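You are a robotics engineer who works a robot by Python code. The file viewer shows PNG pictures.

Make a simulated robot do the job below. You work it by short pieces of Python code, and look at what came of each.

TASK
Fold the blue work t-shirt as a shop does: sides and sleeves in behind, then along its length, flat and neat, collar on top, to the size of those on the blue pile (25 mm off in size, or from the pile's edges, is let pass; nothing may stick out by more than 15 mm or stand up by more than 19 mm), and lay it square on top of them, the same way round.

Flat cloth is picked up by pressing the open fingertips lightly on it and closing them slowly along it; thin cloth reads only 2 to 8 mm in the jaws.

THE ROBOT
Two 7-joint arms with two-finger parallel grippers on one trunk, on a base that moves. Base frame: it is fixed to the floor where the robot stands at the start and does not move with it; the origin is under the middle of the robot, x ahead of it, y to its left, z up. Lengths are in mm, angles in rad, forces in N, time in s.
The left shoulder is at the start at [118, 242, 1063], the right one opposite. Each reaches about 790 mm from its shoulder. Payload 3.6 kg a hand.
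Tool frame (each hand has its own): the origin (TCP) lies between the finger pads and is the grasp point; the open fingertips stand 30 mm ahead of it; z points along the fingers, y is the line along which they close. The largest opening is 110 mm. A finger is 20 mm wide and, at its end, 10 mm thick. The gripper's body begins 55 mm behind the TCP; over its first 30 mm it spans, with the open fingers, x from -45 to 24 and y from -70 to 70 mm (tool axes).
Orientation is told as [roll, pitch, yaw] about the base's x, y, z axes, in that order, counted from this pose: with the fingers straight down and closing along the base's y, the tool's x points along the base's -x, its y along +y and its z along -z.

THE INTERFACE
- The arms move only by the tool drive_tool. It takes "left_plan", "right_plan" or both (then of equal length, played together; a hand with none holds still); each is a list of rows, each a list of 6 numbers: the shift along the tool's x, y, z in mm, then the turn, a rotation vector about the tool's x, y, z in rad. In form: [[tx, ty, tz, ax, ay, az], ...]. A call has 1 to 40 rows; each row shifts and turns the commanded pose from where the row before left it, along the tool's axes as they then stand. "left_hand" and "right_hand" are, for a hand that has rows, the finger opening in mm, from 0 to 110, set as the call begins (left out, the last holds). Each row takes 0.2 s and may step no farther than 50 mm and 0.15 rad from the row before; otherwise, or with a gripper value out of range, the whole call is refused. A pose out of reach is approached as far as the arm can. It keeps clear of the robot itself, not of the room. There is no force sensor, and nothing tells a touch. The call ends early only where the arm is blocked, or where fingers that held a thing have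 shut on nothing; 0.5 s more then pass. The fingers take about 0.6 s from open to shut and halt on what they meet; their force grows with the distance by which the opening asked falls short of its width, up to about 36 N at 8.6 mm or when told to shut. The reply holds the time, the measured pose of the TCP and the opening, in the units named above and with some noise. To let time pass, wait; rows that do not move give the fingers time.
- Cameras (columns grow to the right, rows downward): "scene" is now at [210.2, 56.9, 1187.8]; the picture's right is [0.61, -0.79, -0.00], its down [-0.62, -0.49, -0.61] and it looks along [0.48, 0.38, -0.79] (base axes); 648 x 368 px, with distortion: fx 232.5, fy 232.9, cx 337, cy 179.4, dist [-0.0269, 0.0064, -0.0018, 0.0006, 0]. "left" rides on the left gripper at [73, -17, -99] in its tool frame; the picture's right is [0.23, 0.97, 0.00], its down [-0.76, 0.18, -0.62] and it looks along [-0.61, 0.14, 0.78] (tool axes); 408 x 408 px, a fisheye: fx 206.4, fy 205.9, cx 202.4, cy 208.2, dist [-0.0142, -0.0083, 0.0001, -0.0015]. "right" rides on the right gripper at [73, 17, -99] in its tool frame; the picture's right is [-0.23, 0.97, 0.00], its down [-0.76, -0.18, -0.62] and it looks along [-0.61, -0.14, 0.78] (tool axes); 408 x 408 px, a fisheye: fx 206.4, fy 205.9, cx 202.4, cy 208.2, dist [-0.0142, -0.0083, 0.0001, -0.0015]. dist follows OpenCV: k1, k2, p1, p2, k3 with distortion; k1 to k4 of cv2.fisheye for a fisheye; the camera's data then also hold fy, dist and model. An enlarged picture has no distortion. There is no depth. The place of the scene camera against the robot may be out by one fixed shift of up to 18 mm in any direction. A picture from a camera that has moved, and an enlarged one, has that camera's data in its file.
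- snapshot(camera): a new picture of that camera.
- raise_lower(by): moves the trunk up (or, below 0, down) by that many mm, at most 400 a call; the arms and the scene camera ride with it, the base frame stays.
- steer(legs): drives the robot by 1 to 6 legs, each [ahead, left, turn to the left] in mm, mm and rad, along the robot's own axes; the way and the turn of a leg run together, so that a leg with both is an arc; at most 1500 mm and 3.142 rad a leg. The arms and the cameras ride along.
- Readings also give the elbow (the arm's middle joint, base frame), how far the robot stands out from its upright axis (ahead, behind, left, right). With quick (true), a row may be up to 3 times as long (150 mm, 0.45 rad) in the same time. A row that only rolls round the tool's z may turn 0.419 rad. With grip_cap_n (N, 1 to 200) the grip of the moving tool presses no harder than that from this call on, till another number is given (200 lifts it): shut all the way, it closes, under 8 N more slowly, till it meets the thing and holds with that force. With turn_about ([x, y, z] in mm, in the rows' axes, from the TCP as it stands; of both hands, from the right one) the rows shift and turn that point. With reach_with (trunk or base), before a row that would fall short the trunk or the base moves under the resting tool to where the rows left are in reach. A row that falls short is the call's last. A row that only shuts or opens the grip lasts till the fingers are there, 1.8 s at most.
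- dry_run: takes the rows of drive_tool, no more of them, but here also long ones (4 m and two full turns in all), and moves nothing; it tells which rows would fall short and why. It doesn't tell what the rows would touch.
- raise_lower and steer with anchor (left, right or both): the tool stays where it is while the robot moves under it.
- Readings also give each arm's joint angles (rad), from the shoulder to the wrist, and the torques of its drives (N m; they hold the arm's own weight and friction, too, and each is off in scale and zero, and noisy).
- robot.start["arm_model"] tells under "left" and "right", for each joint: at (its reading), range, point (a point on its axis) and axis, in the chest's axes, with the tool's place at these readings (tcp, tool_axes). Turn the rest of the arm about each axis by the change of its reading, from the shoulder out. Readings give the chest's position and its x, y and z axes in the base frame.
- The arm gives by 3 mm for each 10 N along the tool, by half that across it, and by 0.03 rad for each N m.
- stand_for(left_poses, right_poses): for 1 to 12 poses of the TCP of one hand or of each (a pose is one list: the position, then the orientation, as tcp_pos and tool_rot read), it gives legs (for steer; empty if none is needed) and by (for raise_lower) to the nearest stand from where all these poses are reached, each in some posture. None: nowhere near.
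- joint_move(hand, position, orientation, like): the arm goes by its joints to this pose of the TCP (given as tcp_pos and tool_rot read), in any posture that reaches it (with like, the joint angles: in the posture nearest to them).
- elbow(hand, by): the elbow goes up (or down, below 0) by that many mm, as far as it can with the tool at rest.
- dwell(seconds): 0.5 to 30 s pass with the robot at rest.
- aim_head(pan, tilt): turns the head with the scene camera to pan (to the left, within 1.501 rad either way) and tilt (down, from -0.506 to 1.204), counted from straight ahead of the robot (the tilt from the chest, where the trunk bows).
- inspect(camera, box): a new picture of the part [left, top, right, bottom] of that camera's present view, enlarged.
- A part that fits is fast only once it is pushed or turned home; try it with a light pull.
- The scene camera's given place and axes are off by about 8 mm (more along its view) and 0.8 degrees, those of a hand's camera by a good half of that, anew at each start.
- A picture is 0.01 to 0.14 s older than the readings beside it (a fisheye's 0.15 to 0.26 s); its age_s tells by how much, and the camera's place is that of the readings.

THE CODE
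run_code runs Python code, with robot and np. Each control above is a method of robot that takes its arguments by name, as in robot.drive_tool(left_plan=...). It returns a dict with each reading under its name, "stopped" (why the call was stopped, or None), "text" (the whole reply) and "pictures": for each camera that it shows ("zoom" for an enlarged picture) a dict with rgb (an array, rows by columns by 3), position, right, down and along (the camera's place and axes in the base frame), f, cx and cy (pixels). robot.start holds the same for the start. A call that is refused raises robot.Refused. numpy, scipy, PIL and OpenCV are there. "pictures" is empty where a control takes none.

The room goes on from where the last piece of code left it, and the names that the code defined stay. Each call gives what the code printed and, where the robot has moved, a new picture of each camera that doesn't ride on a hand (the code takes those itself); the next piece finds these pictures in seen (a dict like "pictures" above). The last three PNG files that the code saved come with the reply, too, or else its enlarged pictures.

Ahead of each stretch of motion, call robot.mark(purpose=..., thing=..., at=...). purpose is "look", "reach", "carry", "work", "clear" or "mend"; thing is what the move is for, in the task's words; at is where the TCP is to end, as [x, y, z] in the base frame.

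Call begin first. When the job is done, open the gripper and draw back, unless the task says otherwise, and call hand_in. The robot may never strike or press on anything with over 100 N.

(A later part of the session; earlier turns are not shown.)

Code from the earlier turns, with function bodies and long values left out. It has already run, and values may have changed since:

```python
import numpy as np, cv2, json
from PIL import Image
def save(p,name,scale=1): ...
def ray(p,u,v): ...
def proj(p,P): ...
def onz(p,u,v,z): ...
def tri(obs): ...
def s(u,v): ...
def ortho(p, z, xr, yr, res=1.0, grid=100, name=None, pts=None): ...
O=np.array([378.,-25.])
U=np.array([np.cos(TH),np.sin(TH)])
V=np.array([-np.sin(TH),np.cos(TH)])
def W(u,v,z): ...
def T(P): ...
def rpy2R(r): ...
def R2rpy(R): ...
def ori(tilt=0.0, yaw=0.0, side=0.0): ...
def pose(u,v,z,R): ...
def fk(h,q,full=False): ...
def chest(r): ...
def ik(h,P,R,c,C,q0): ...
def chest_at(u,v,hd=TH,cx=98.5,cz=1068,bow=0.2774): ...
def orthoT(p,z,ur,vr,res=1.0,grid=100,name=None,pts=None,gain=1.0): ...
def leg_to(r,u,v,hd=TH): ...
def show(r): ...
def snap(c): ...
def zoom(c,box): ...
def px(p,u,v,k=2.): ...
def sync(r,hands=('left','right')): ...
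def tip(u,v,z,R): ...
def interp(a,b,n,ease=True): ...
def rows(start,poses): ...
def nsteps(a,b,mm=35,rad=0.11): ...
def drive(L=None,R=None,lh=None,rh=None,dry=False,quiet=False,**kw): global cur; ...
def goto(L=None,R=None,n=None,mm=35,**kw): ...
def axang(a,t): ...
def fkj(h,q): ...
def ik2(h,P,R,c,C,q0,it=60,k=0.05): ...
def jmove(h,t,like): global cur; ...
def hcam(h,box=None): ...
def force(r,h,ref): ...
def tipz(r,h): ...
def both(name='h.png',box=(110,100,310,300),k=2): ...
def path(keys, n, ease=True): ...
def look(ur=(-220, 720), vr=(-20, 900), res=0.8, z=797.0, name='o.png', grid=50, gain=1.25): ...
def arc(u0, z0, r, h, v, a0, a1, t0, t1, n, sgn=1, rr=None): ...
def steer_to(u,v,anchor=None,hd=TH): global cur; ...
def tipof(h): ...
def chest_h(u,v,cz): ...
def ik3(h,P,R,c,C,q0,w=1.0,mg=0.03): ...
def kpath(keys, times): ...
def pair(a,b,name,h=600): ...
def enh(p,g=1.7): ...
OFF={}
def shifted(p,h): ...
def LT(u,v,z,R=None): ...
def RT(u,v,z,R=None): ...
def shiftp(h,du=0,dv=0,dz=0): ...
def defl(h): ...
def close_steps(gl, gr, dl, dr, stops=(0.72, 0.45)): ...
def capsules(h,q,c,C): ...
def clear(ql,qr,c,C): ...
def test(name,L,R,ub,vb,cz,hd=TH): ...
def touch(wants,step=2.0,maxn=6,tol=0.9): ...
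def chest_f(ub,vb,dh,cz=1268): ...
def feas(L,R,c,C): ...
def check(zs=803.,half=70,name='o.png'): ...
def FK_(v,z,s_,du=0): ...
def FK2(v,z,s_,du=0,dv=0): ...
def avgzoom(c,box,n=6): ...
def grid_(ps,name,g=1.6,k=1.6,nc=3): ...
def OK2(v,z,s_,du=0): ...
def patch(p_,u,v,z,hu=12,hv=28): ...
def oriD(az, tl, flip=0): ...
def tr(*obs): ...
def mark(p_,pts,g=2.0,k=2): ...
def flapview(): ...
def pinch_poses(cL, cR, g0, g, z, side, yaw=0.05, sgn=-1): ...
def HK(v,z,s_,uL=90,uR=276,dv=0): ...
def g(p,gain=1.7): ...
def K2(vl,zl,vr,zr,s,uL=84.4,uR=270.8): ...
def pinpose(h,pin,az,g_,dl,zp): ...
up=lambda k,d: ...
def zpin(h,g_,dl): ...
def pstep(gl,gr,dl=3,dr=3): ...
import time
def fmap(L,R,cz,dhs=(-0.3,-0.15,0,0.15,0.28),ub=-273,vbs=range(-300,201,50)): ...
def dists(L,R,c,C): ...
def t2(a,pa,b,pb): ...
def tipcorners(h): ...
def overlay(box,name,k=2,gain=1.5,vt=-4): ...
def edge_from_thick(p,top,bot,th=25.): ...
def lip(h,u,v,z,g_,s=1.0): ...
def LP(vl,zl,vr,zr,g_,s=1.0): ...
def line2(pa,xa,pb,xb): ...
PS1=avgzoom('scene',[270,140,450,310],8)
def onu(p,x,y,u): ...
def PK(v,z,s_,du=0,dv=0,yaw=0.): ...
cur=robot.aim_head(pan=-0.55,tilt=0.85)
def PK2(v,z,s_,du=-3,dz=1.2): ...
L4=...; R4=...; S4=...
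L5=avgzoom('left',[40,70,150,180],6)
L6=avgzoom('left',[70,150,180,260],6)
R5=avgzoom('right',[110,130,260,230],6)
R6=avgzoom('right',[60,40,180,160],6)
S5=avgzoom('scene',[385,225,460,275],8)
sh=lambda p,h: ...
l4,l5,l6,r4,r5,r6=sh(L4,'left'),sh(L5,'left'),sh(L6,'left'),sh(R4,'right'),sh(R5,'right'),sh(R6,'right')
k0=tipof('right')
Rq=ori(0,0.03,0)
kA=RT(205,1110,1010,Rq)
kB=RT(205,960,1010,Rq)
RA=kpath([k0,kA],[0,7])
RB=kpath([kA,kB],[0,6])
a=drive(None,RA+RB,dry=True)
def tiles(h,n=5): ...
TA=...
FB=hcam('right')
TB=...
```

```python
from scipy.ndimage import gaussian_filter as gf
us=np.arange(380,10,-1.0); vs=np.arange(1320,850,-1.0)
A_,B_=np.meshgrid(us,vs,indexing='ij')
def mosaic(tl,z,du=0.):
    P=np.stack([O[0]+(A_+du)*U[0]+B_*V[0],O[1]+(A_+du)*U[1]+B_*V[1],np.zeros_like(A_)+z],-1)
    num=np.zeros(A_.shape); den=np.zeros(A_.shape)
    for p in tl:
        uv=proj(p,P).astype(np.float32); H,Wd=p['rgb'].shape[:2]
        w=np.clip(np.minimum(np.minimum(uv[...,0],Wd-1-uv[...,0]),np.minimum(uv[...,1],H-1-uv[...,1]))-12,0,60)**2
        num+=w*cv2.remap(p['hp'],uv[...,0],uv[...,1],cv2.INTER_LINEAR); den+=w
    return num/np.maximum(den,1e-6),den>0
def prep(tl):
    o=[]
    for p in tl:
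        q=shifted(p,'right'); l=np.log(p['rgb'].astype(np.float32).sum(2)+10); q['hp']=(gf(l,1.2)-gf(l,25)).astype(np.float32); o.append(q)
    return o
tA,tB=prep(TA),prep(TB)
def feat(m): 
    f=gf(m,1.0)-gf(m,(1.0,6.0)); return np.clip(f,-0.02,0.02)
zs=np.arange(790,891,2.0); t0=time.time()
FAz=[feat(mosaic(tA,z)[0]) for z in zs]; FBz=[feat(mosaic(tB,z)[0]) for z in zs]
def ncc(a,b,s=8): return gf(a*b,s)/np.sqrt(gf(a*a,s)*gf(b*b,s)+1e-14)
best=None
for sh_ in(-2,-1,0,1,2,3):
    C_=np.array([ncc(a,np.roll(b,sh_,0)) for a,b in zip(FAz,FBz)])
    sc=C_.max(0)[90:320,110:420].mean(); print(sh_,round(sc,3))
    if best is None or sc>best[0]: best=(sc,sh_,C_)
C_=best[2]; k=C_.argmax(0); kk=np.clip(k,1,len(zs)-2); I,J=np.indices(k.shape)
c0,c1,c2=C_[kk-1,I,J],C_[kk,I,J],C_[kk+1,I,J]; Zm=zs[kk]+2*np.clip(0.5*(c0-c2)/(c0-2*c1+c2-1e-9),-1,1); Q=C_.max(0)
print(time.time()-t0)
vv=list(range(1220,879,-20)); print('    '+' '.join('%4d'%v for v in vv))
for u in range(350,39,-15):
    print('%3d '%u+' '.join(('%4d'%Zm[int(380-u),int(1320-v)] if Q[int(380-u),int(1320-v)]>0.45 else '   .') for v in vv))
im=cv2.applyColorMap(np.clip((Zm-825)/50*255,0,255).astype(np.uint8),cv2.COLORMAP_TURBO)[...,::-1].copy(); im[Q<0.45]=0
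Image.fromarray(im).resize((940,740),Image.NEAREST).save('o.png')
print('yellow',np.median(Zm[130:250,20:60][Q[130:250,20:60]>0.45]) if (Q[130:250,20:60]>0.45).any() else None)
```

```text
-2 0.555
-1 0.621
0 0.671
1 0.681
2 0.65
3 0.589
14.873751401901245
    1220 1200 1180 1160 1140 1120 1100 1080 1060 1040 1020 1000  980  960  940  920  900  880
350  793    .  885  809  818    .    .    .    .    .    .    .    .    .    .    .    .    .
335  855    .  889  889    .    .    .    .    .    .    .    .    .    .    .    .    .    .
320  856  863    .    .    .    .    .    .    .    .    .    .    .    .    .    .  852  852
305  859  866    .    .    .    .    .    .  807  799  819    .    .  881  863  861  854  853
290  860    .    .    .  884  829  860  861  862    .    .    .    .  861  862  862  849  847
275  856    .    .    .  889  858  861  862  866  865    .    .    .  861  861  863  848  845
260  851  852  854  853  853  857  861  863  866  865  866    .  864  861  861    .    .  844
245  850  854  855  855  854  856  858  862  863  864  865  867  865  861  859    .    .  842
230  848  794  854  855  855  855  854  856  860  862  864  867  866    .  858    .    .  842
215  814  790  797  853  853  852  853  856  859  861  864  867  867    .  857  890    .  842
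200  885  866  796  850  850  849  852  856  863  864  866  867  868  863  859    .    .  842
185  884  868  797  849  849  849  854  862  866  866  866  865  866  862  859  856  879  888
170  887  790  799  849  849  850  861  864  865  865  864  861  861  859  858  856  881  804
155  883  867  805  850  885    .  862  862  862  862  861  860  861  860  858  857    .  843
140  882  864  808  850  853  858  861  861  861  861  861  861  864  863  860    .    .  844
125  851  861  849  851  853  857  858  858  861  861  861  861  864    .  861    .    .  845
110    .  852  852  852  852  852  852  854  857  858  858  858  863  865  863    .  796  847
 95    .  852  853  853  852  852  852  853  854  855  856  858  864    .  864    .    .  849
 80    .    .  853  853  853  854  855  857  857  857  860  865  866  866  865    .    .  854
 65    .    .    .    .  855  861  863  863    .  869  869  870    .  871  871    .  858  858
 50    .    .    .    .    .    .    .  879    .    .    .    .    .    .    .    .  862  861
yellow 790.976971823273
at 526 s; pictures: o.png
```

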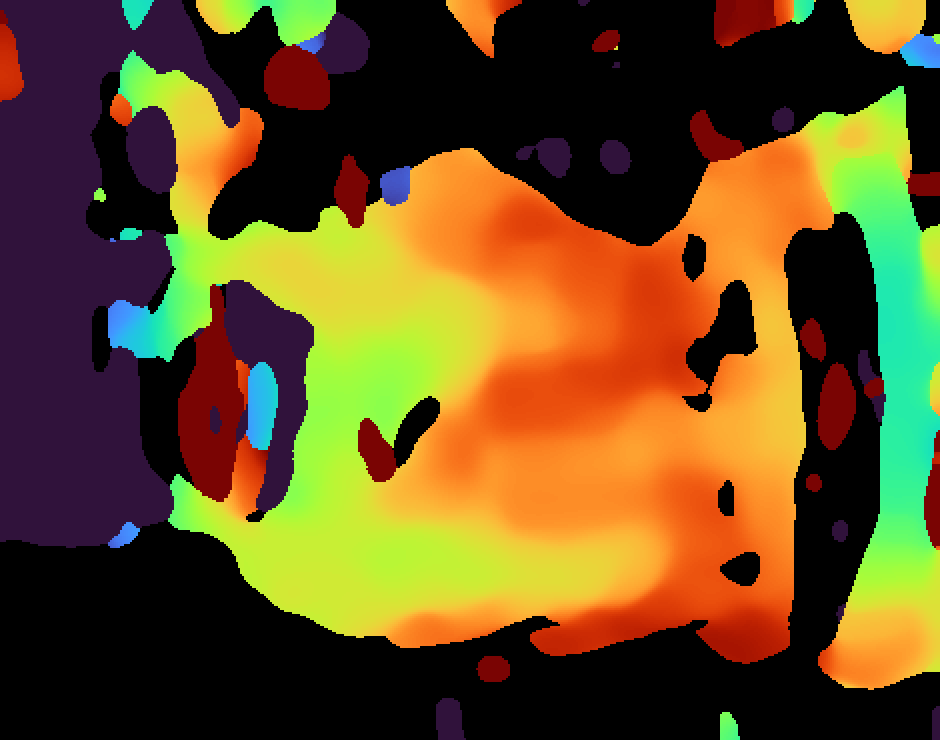

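```python
def feat2(m): 
    f=gf(m,0.8)-gf(m,(0.8,5.0)); return np.clip(f,-0.015,0.015)
zs2=np.arange(836,887,1.5)
FAz=[feat2(mosaic(tA,z)[0]) for z in zs2]; FBz=[feat2(mosaic(tB,z)[0]) for z in zs2]
Cs=np.array([[ncc(a,np.roll(b,s_,0),(3.5,12)) for a,b in zip(FAz,FBz)] for s_ in(0,1,2)]).max(0)
Z2=zs2[Cs.argmax(0)]; Q2=Cs.max(0)
vv=list(range(1180,899,-20)); print('    '+' '.join('%4d'%v for v in vv))
for u in list(range(320,274,-8))+list(range(110,44,-5)):
    print('%3d '%u+' '.join(('%4d'%Z2[int(380-u),int(1320-v)] if Q2[int(380-u),int(1320-v)]>0.45 else '   .') for v in vv))
S6=avgzoom('scene',[285,235,455,300],8); im=Image.fromarray(g(S6,1.8)); im.resize((im.width*2,im.height*2),Image.LANCZOS).save('s.png')
pair(g(TB[0],1.6),g(TB[1],1.6),'h.png',816)
```

```text
1180 1160 1140 1120 1100 1080 1060 1040 1020 1000  980  960  940  920  900
320    .    .    .    .    .    .    .    .    .    .    .    .    .  858  855
312    .    .    .    .    .    .    .    .    .    .    .    .    .  861  858
304    .    .    .    .  861  861    .    .    .    .    .  864  864  860  858
296    .    .    .  858  860  861    .  854    .    .    .  863  863  863  849
288    .    .  884  858  860  861  861  852  851    .    .  861  863  861  848
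280    .  852  855  858  861  861  863    .    .    .  860  860  861  863    .
110  852  852  852  852  852  855  857  857  857  858  863  864  863    .    .
105  852  852  852  851  852  854  855  855  855  858  863  864  864    .    .
100  852  852  852  851  852  852  854  855  855  857    .    .  864    .    .
 95  852  854  852  852  852  852  854  855  855  858    .    .    .    .    .
 90  852  854  854  852  852  852  854  855  857  860  864  866  864    .    .
 85  852  854  854  854  854  854  855  857  860  861  866  866  864    .    .
 80  854  854  854  854  855  857  857  858  861  866  866  866  866    .    .
 75    .  852  854  855  857  858  858  861  864  867  869  867  867    .  857
 70    .  852  854  857  861  861  863  864  867  870  870  870  869    .  857
 65    .    .  855  860  863  864  864  869  870  872  873  872  870    .  858
 60    .    .    .  863  864  867  869  870  872  873  873  873  872    .  857
 55    .    .    .  863  864  867  870  870  872  872  872  872  872  870  861
 50    .    .    .    .    .    .    .  870    .    .    .    .  870  869  864
 45    .    .    .    .    .  881    .    .    .    .    .    .    .    .  863
at 526 s; pictures: s.png, h.png
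```

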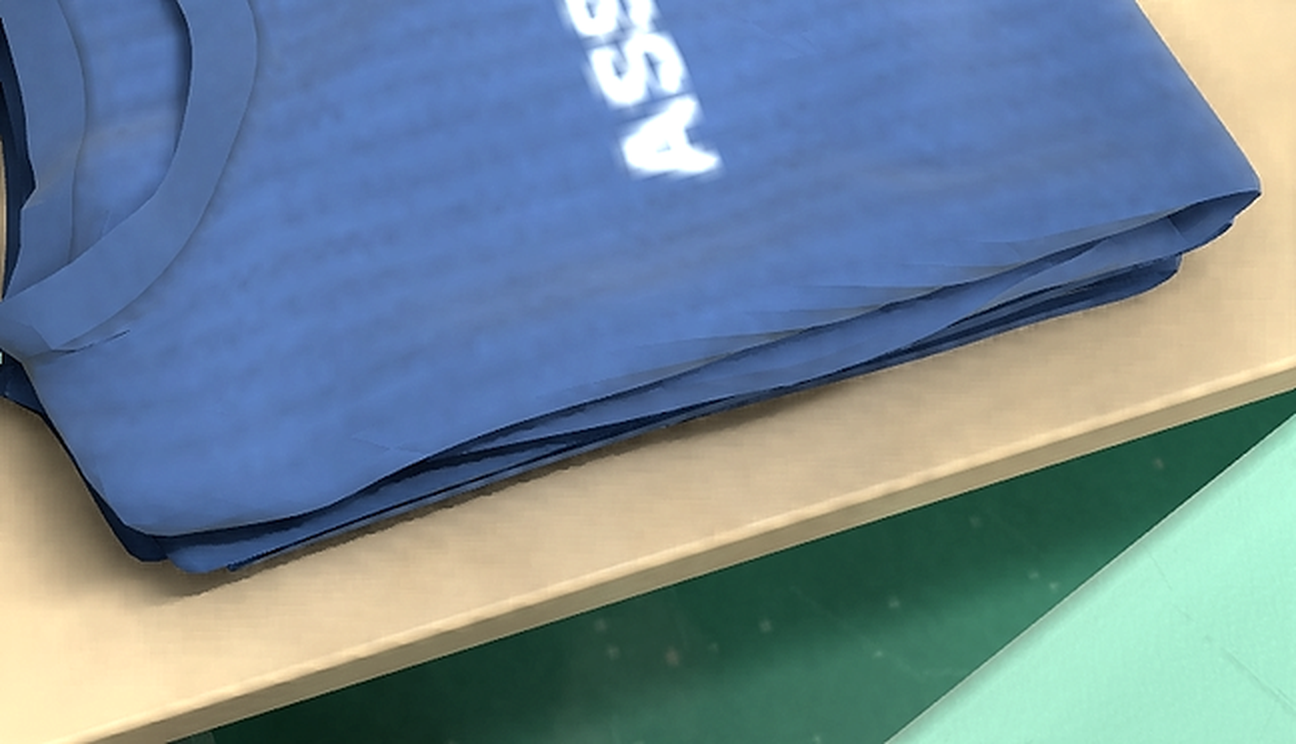

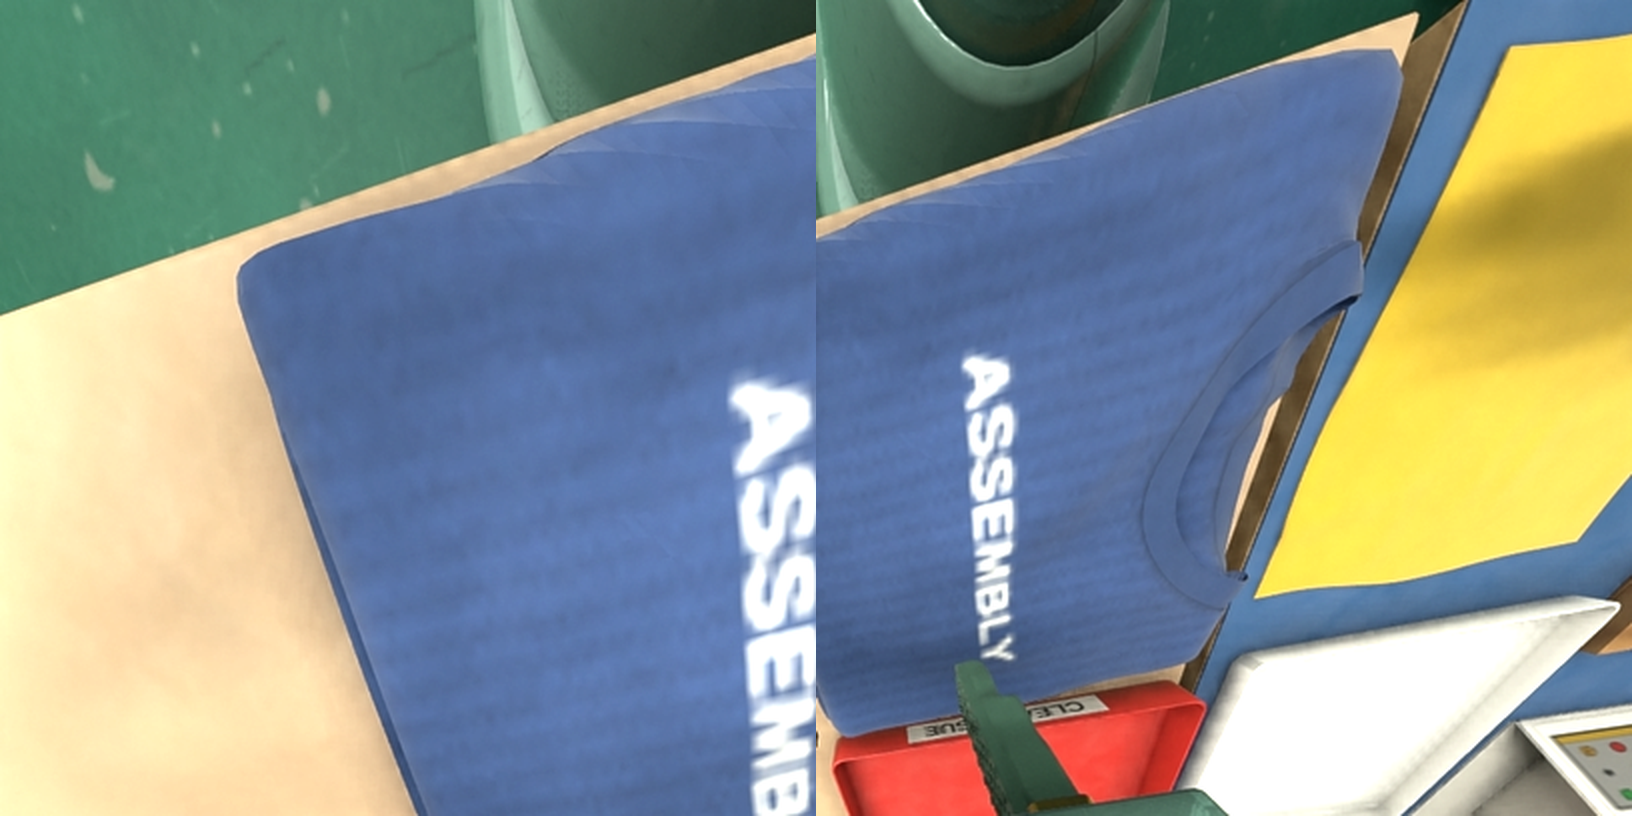

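```python
SB=avgzoom('scene',[300,170,455,300],8)
k0=tipof('left'); s_=-0.55
def LK(u,v,z): return LT(u,v,z,ori(0,0.03,s_))
L=kpath([k0,LK(59,1120,925),LK(59,1000,892),LK(59,985,853)],[0,4,9,13])
a=drive(L,None,dry=True)
if 'every row is in reach' in a['text']:
    robot.mark(purpose='work',thing='near side fold of the folded blue work t-shirt',at=[float(x) for x in L[-1][0]])
    drive(L,None,lh=12); print(defl('left'))
    pb=avgzoom('left',[90,90,300,280],4); pc=avgzoom('right',[110,10,230,130],4); pair(g(pb,1.7),g(pc,1.6),'h.png',816)
```

```text
every row is in reach
t 528.8 stop None base [-276.9 1172. ] 0.283 chest [-220.7 1187.6 1175.3] bow 0.159
  left tcp [  46.1 1006.3  881.2] tip [ 46.  990.7 855.5] rot [-0.544  0.016  0.02 ] gap 11.5 q [ 1.62 -0.34 -1.91  1.56  1.63 -0.84  1.92] tq [8.35, -2.35, 8.85, 0.37, -0.07, 0.39, 0.0]
  right tcp [ 183.3  955.2 1036.8] tip [ 183.4  955.3 1006.8] rot [ 0.002 -0.002  0.035] gap 59.5 q [ 1.9   1.34 -1.57  2.21  2.41 -2.08  1.83] tq [9.83, -1.78, 5.29, -0.34, -0.12, 0.13, 0.08]
0.12426433821485716
at 529 s; pictures: scene, h.png
```

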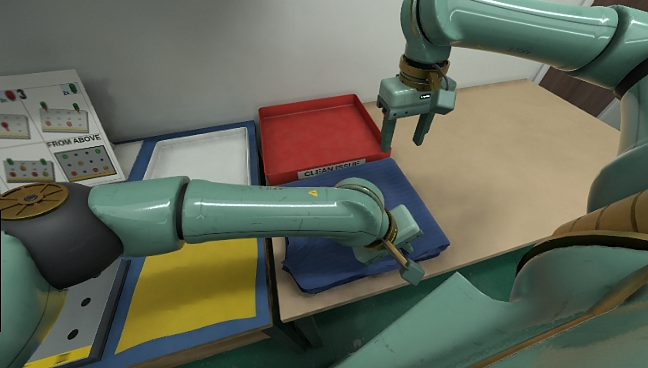

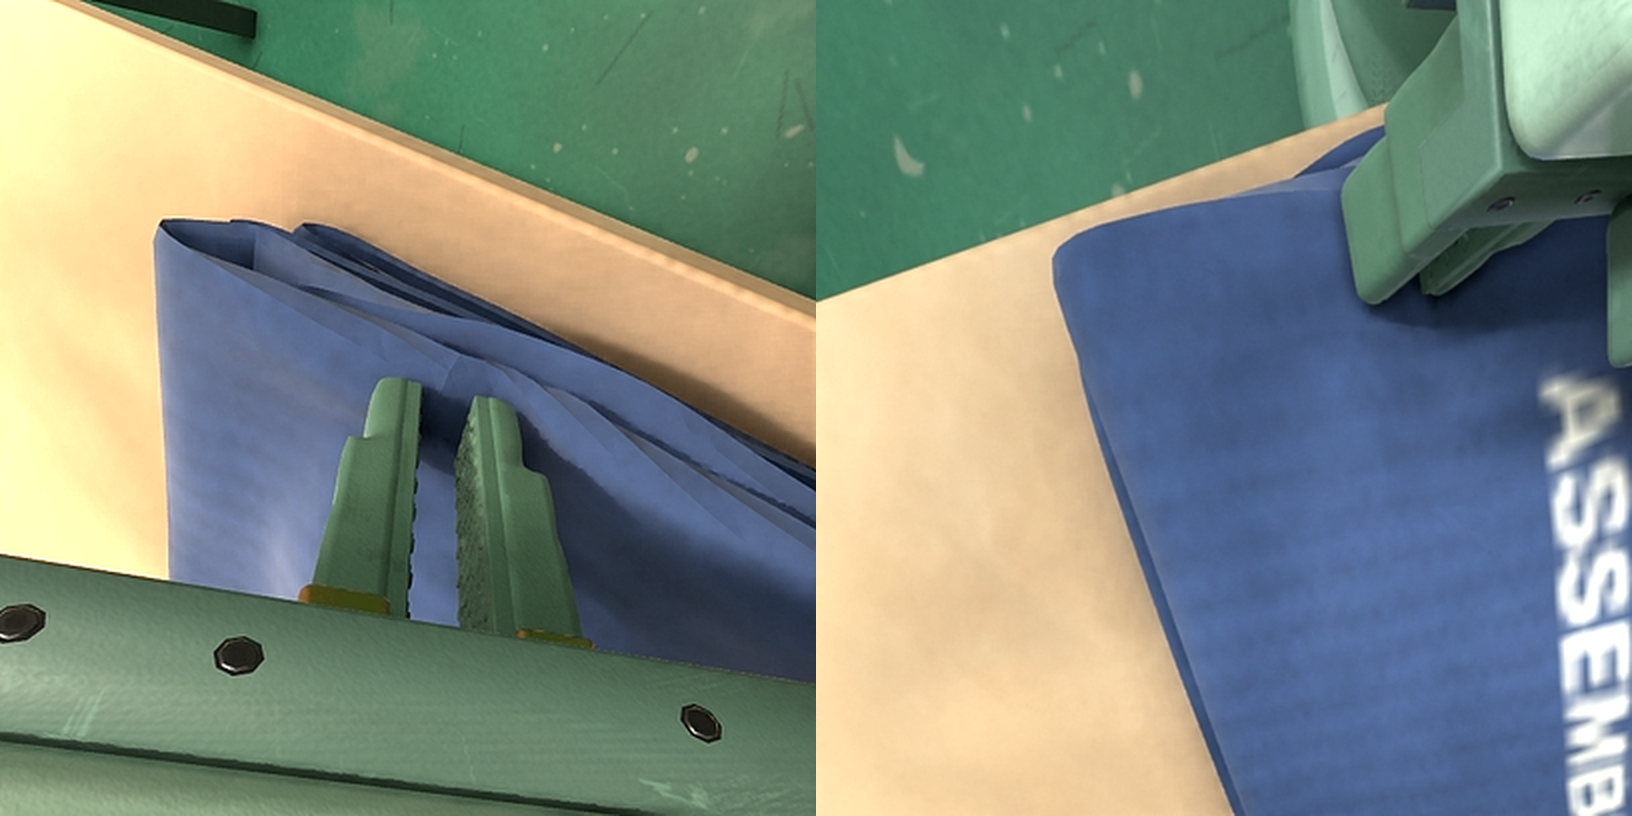

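```python
touch({'left':2.0},step=3.0,maxn=5)
print('lowest edge',tipz(cur,'left')-OFF['left'][2]-16*np.sin(0.55))
pb=avgzoom('left',[90,90,300,280],3)
k0=tipof('left')
L=kpath([k0,up(k0,22),LK(59,1050,900)],[0,3,7])
drive(L,None)
pc=avgzoom('right',[110,10,230,130],6); pair(g(TB[0],1.6),g(pc,1.6),'f.png',816)
pb2=avgzoom('left',[70,70,280,260],4); pair(g(pb,1.7),g(pb2,1.7),'h.png',816)
```

```text
{'left': (849.1, 2.1)} 2
lowest edge 840.7176216168222
t 532.4 stop None base [-276.9 1172. ] 0.283 chest [-220.6 1187.4 1175.2] bow 0.159
  left tcp [  46.6 1071.   927.7] tip [  46.4 1055.4  902.1] rot [-0.546  0.018  0.021] gap 11.5 q [ 1.74 -0.12 -1.84  1.82  1.68 -0.88  1.96] tq [8.66, -0.98, 9.49, -0.34, 0.05, 0.35, -0.08]
  right tcp [ 183.4  954.8 1036.8] tip [ 183.5  954.8 1006.8] rot [ 0.002 -0.002  0.035] gap 59.5 q [ 1.9   1.34 -1.57  2.21  2.41 -2.08  1.83] tq [10.24, -2.67, 5.08, -0.27, -0.06, 0.05, 0.08]
at 532 s; pictures: scene, f.png, h.png
```

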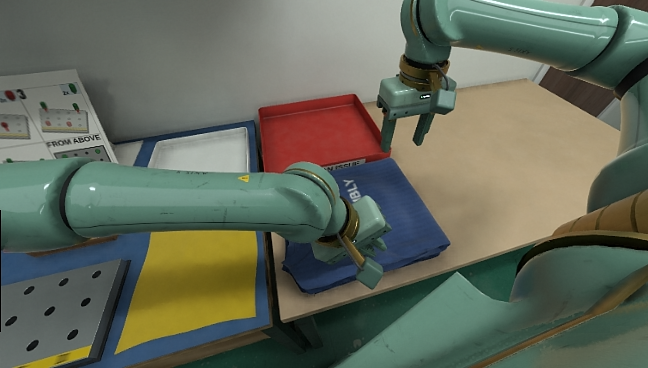

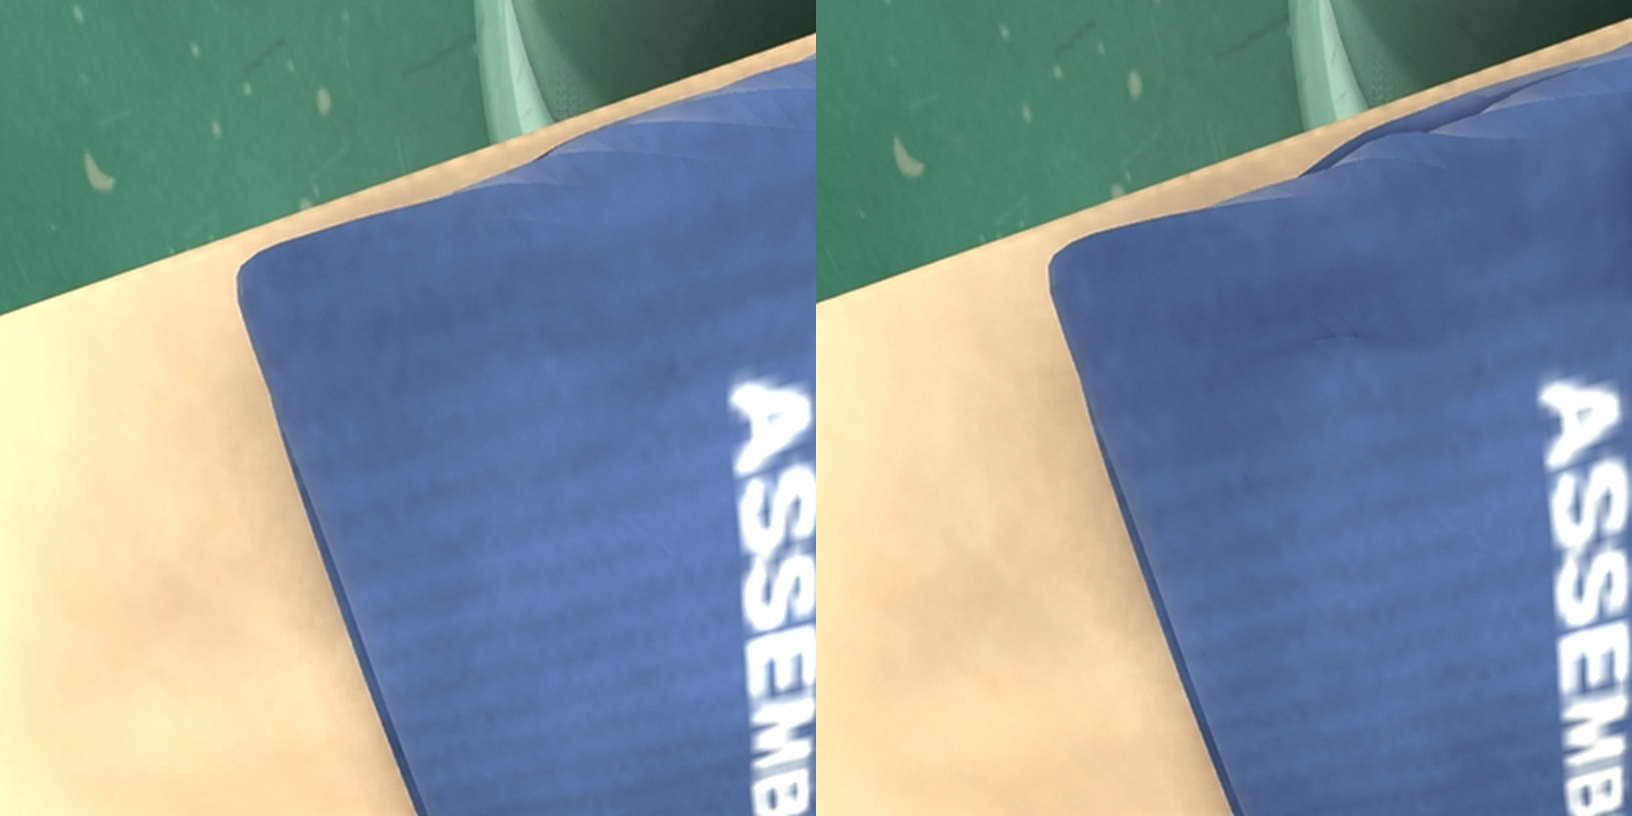

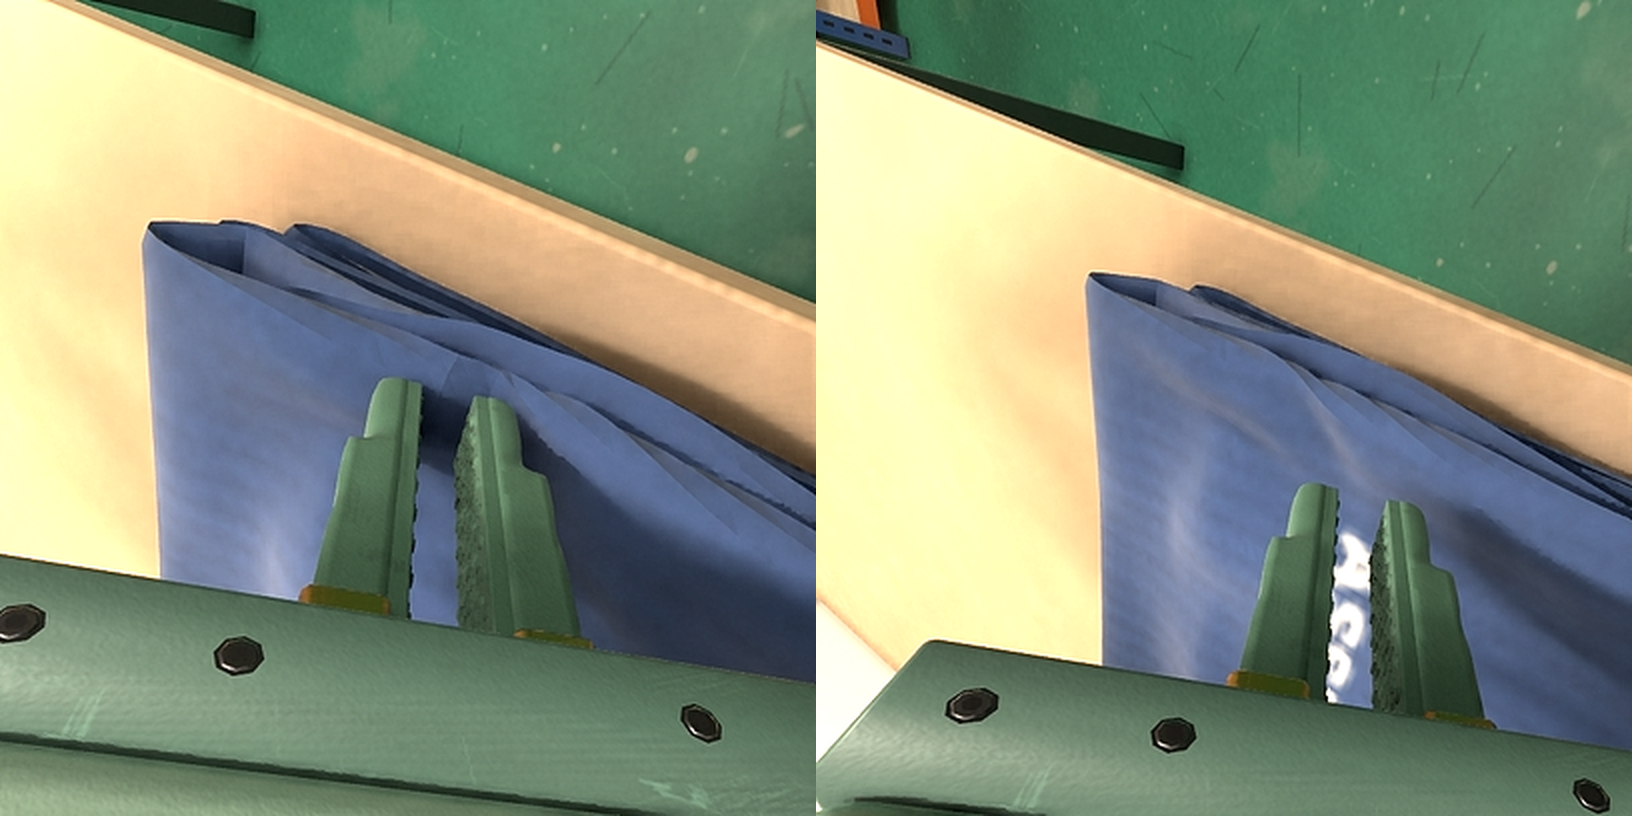

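```python
def prep2(tl,h):
    o=[]
    for p in tl:
        q=shifted(p,h); l=np.log(p['rgb'].astype(np.float32).sum(2)+10); q['hp']=(gf(l,1.2)-gf(l,25)).astype(np.float32); o.append(q)
    return o
def feat3(m): return np.clip(gf(m,1.0)-gf(m,5.0),-0.015,0.015)
def sweep(ta,tb,zs_,shifts,win=(6,8),ft=feat3,roi=(slice(230,330),slice(250,420))):
    Fa=[ft(mosaic(ta,z)[0]) for z in zs_]; Fb=[ft(mosaic(tb,z)[0]) for z in zs_]; best=None
    for s_ in shifts:
        C=np.array([ncc(a,np.roll(b,s_,(0,1)),win) for a,b in zip(Fa,Fb)]); sc=C.max(0)[roi].mean()
        if best is None or sc>best[0]: best=(sc,s_,C)
    print('best',round(best[0],3),best[1]); return zs_[best[2].argmax(0)],best[2].max(0)
def table(Zq,Qq,uu,vv,th=0.45):
    print('    '+' '.join('%4d'%v for v in vv))
    for u in uu: print('%3d '%u+' '.join(('%4d'%Zq[int(380-u),int(1320-v)] if Qq[int(380-u),int(1320-v)]>th else '   .') for v in vv))
TLn=prep2([avgzoom('left',b_,6) for b_ in([110,110,200,200],[160,110,250,200],[110,170,200,260])],'left')
TRn=prep2([avgzoom('right',b_,6) for b_ in([110,10,230,130],[180,0,300,120],[130,100,250,220])],'right')
Z3,Q3=sweep(TLn,TRn,np.arange(835,890,2.0),[(a,b) for a in(-2,0,2) for b in(-8,-4,0,4,8)],roi=(slice(250,325),slice(310,410)))
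table(Z3,Q3,list(range(150,99,-15))+list(range(95,44,-5)),range(1060,889,-10))
```

```text
best 0.583 (0, 0)
    1060 1050 1040 1030 1020 1010 1000  990  980  970  960  950  940  930  920  910  900  890
150  863  863    .  841  839    .    .    .  853  853  839  839  859  859  845  847    .    .
135  865    .    .  845  845    .    .    .  867  839  839  839  873  847  847  847    .    .
120  869  869    .  847  847    .    .    .  855  835  837  837  861  847  847  849    .    .
105    .  869    .  849  849    .    .  867  851  853  853  835  849  847  849  849    .  835
 95    .    .    .  847    .    .  879  879  851  851  851  863  849  849  849  851  835  835
 90    .    .    .    .    .    .  879  879  865  851  851  849  849  849  851  835  835  835
 85    .    .    .    .    .    .  879  879  865  851  851  851  849  851  851  835  835  837
 80    .    .    .    .    .  889  879  863  837  837  853  851  867  851  853    .    .  837
 75    .    .    .    .    .  889  861  863  837  837  853  867  867  853  853    .    .  839
 70    .    .    .    .    .    .    .  835  837  837    .  867  867  867    .    .    .  867
 65    .    .    .    .    .  889  835  835  835  835    .  841  841  843  843  843    .  843
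 60    .    .    .    .    .  889  835  835  835  835  837  839  843  843  843  843    .  845
 55  863    .  839  859  889  889  867  835  835  835  861    .    .  843  843  843  845    .
 50  863    .  861  859  889  889    .  835  835    .  865  865  847  845    .  845    .    .
 45  867    .  839  861  889  889    .    .    .    .  867  847  847  847    .    .    .    .
at 532 s; pictures: 1541_zoom.png, 1542_zoom.png, 1543_zoom.png
```

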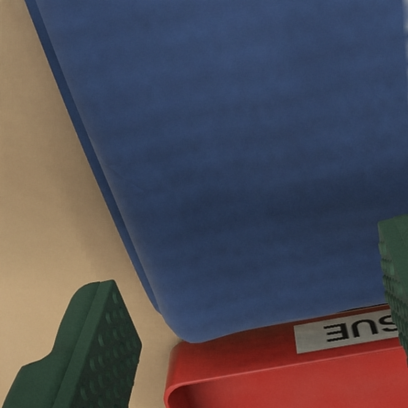

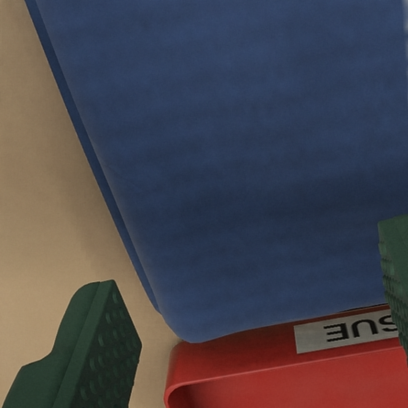

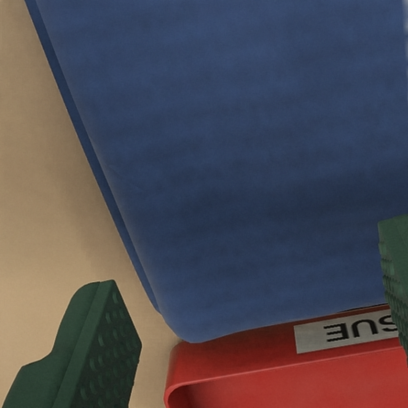

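```python
m0=feat2(mosaic(tB,862.)[0]); m1=feat2(mosaic(TRn,862.)[0])
m0=m0+0.5*feat3(mosaic(tB,862.)[0]); m1=m1+0.5*feat3(mosaic(TRn,862.)[0])
sh=[(a,b) for a in np.arange(-7,4.1,0.5) for b in np.arange(-4,4.1,0.5)]
from scipy.ndimage import shift as ndshift
C=np.array([ncc(m0,ndshift(m1,(-a,-b),order=1),(5,9)) for a,b in sh]); kq=C.argmax(0); Qf=C.max(0); D=np.array(sh)[kq]
print('apparent du (mm)'); vv=range(1100,889,-15)
print('    '+' '.join('%5d'%v for v in vv))
for u in list(range(180,99,-20))+list(range(90,49,-10)): print('%3d '%u+' '.join(('%5.1f'%-D[380-u,1320-v,0] if Qf[380-u,1320-v]>0.5 else '    .') for v in vv))
print('apparent dv')
for u in list(range(180,99,-20))+list(range(90,49,-10)): print('%3d '%u+' '.join(('%5.1f'%-D[380-u,1320-v,1] if Qf[380-u,1320-v]>0.5 else '    .') for v in vv))
S7=avgzoom('scene',[300,170,455,300],8); pair(g(SB,1.6)[150:,330:],g(S7,1.6)[150:,330:],'s.png',600)
```

```text
apparent du (mm)
     1100  1085  1070  1055  1040  1025  1010   995   980   965   950   935   920   905   890
180  -1.5  -1.5  -1.5  -1.5  -1.5  -2.0  -2.0  -2.0  -1.5  -1.5  -1.5  -1.5  -1.5  -2.0  -2.0
160  -1.5  -1.5  -1.0  -1.5  -1.5  -1.5  -1.5  -1.5  -1.5  -1.5  -1.0  -1.5  -1.5  -1.5  -1.0
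140  -2.0  -2.0  -2.0  -1.5  -1.5  -1.5  -1.5  -1.5  -2.0  -1.5  -1.5  -1.5  -1.5  -1.0  -1.0
120  -0.5  -0.5  -1.5  -1.5  -1.5  -1.5  -1.5  -1.5  -1.5  -1.5  -1.5  -1.0  -1.0  -1.5  -1.5
100  -2.0  -1.5  -0.5  -0.5  -0.5  -0.5  -0.5  -0.5  -0.5  -1.0  -1.0  -1.0  -1.0  -1.0  -1.5
 90  -2.5     .     .   0.5  -0.5  -0.0  -0.0  -0.5  -0.5  -0.5  -0.5  -0.5  -1.0  -1.0  -1.5
 80     .     .  -0.5  -0.0  -0.0   0.5  -0.0  -0.5  -0.5  -0.5  -0.5  -0.5  -0.5  -1.0  -1.5
 70     .     .  -1.0     .  -0.0  -0.0  -0.0   1.0   1.0   0.5  -0.0  -0.5  -0.5  -1.0  -1.5
 60     .     .     .     .     .   1.5   2.0   2.0   1.5   1.5   0.5  -0.0  -1.0  -1.5  -1.5
 50     .     .     .     .     .     .     .     .  -2.5  -2.5   0.5  -0.5  -1.0  -1.5  -1.5
apparent dv
180  -0.5  -1.0  -1.0  -1.5  -1.5  -2.0  -2.0  -1.5  -1.0  -0.5  -0.5  -0.5  -0.0  -0.0  -0.0
160  -1.5  -1.5  -1.0  -1.0  -1.0  -1.0  -1.0  -1.0  -1.0  -1.0  -1.0  -0.0  -0.0  -0.0  -0.0
140  -1.5  -2.0  -1.5  -1.5  -1.5  -1.0  -1.0  -1.0  -1.0  -1.0  -1.0  -0.5  -0.5  -0.0  -0.0
120  -2.0  -1.0  -1.5  -1.5  -1.5  -1.5  -1.0  -1.0  -1.0  -1.0  -0.5  -0.0  -0.5  -0.0  -0.0
100  -2.5  -3.0  -3.0  -2.5  -2.0  -2.0  -2.0  -1.5  -1.5  -1.0  -0.5  -0.0  -0.0  -0.0  -0.0
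 90  -3.0     .     .  -3.0  -3.0  -2.5  -2.5  -2.0  -1.0  -0.5  -0.0  -0.0  -0.0  -0.0  -0.0
 80     .     .  -4.0  -3.5  -4.0  -3.5  -3.0  -2.5  -1.0  -0.5  -0.5  -0.0  -0.0  -0.0  -0.0
 70     .     .  -4.0     .  -4.0  -4.0  -3.5  -2.0  -0.5  -0.0  -0.0   0.5  -0.0  -0.0  -0.0
 60     .     .     .     .     .  -4.0  -4.0  -1.5  -0.5   0.5   1.0   1.0   0.5   0.5  -0.0
 50     .     .     .     .     .     .     .     .  -0.5  -0.5   1.0   0.5   0.5  -0.0  -0.0
at 532 s; pictures: s.png
```

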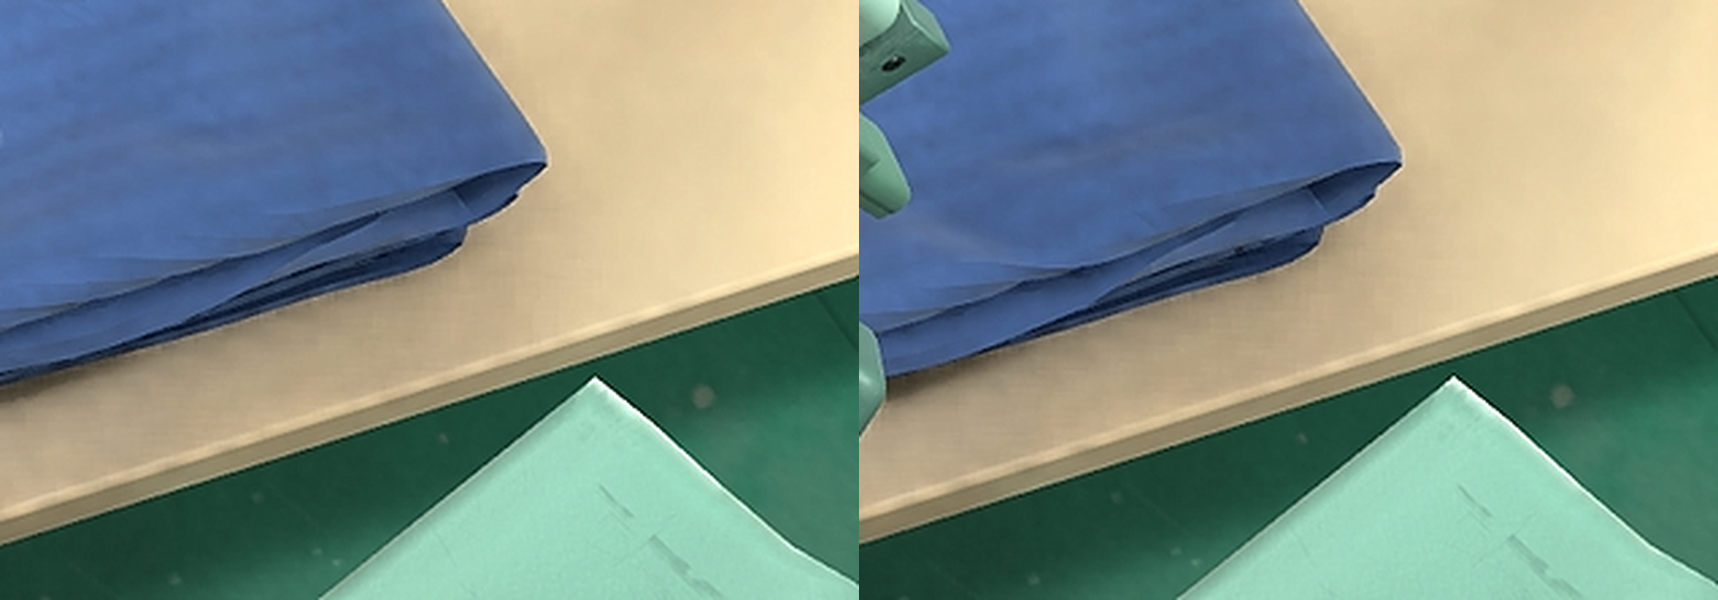

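```python
def LK(u,v,z,s_=-0.55): return LT(u,v,z,ori(0,0.03,s_))
def RK(u,v,z): return RT(u,v,z,Rq)
k0=(tipof('left'),tipof('right'))
L1=kpath([k0[0],LK(60,945,897,-0.65),LK(60,934,884,-0.65),LK(60,932,851,-0.65)],[0,6,8,12]); R1=kpath([k0[1],RK(290,985,905),RK(297,988,880),RK(297,988,843)],[0,6,8,12])
L2=kpath([LK(60,932,851,-0.65),LK(60,934,884,-0.65),LK(60,990,897,-0.55),LK(60,1053,884,-0.45),LK(60,1055,848,-0.45)],[0,3,6,9,13]); R2=kpath([RK(297,988,843),RK(297,988,878),RK(275,1004,888),RK(252,1021,878),RK(252,1021,844)],[0,3,6,9,13])
a=drive(L1+L2,R1+R2,dry=True)
if 'every row is in reach' in a['text']:
    robot.mark(purpose='work',thing='folds of the blue work t-shirt, patted flat',at=[float(x) for x in R1[-1][0]])
    drive(L1,R1); print(defl('left'),defl('right'))
    pb=avgzoom('left',[90,90,300,280],3); pc=avgzoom('right',[90,70,310,280],3); pair(g(pb,1.7),g(pc,1.6),'h.png',816)
```

```text
every row is in reach
t 535.1 stop None base [-276.9 1172. ] 0.283 chest [-221.3 1188.  1174.8] bow 0.159
  left tcp [ 46.2 956.2 877.5] tip [ 45.9 938.1 853.6] rot [-0.649  0.023  0.014] gap 11.4 q [ 1.44 -0.41 -1.82  1.4   1.56 -0.87  1.83] tq [7.55, -4.82, 7.78, 1.37, 0.04, 0.14, 0.01]
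  right tcp [274.6 983.4 873. ] tip [274.8 983.4 843. ] rot [-0.    -0.005  0.039] gap 59.5 q [ 1.48  1.06 -1.59  1.78  1.88 -1.62  1.46] tq [11.21, 3.04, 3.98, 1.58, 0.11, 0.08, 0.1]
0.11748604352840175 2.0
at 538 s; pictures: scene, h.png
```

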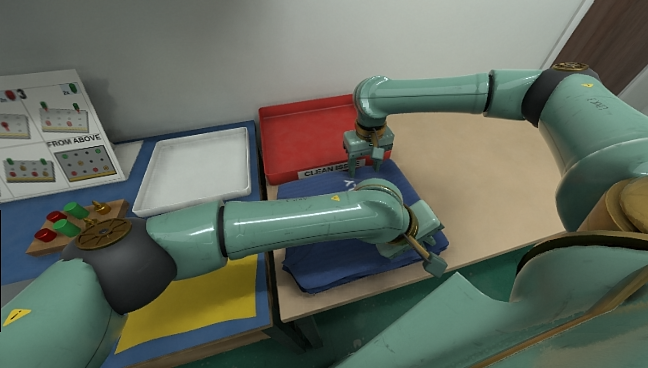

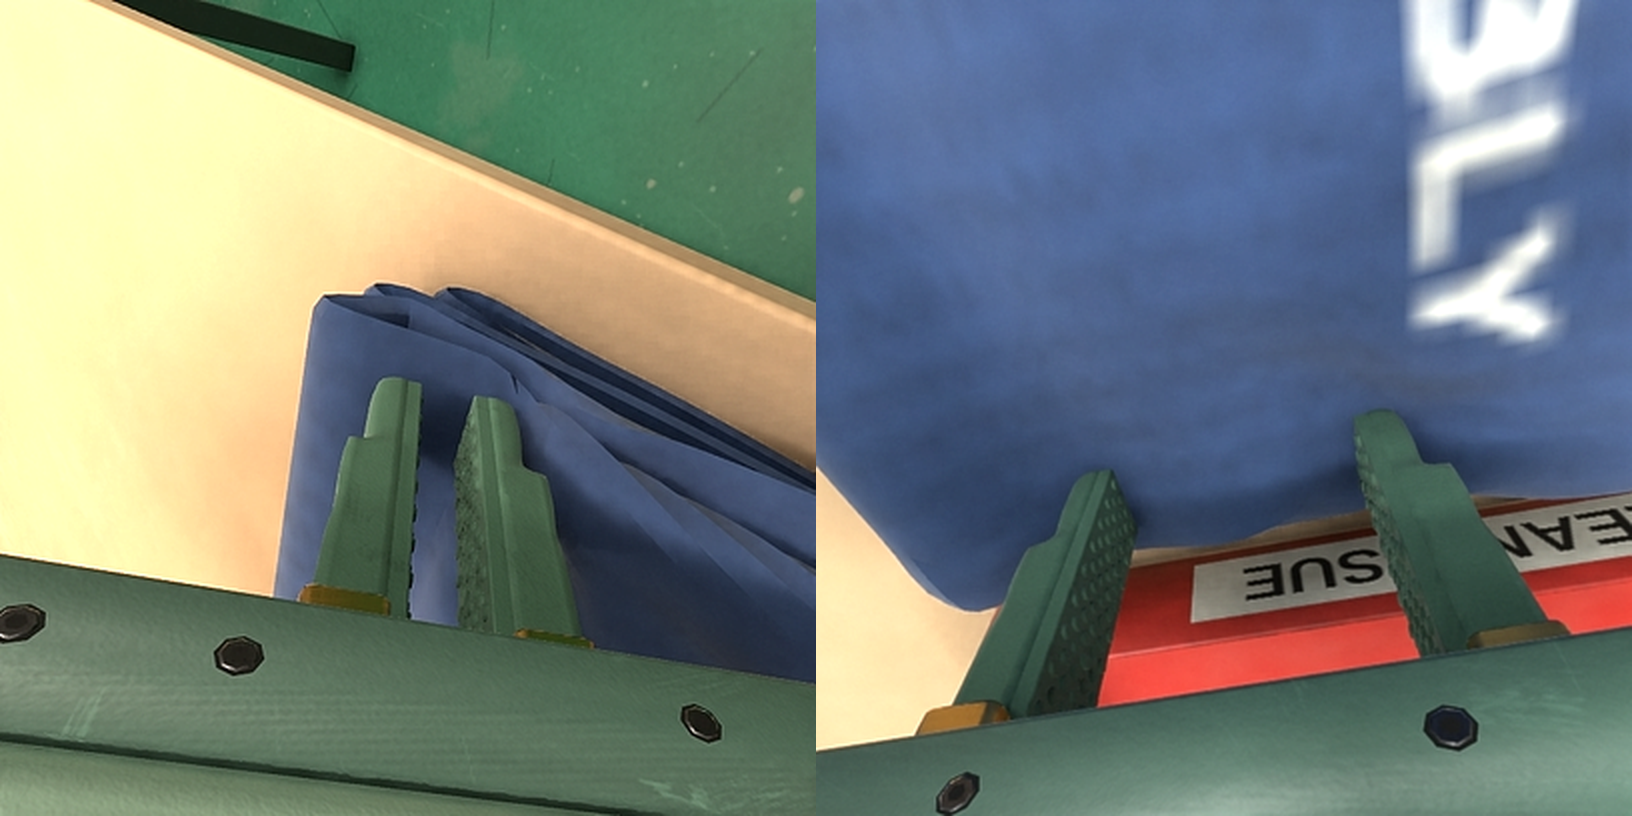

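```python
drive([shiftp('left',dz=-4.5)],None,quiet=True); print(defl('left'))
k0=(tipof('left'),tipof('right'))
L2=kpath([k0[0],LK(60,934,884,-0.65),LK(60,990,897,-0.55),LK(60,1050,884,-0.45),LK(60,1052,846,-0.45)],[0,3,6,9,13]); R2=kpath([k0[1],RK(297,988,878),RK(275,1004,888),RK(254,1021,878),RK(254,1021,844)],[0,3,6,9,13])
robot.mark(purpose='work',thing='folds of the blue work t-shirt, patted flat',at=[float(x) for x in R2[-1][0]])
drive(L2,R2); print(defl('left'),defl('right'))
pb=avgzoom('left',[90,90,300,280],3); pc=avgzoom('right',[90,70,310,280],3); pair(g(pb,1.7),g(pc,1.6),'h.png',816)
```

```text
2.6174860435284018
t 541.5 stop None base [-276.9 1172. ] 0.283 chest [-221.1 1188.  1174.9] bow 0.159
  left tcp [  46.8 1071.   877.3] tip [  46.7 1058.   850.3] rot [-0.449  0.011  0.02 ] gap 11.0 q [ 1.59 -0.16 -1.86  1.72  1.62 -1.03  1.97] tq [7.39, -2.4, 6.5, 0.21, 0.1, -0.02, -0.02]
  right tcp [ 231.6 1016.4  873.9] tip [ 231.8 1016.5  843.9] rot [ 0.002 -0.005  0.041] gap 59.5 q [ 1.48  1.05 -1.61  1.95  1.84 -1.64  1.66] tq [10.24, 3.68, 4.18, 1.16, -0.24, 0.02, 0.1]
1.7865869294196273 1.8999999999999773
at 545 s; pictures: scene, h.png
```

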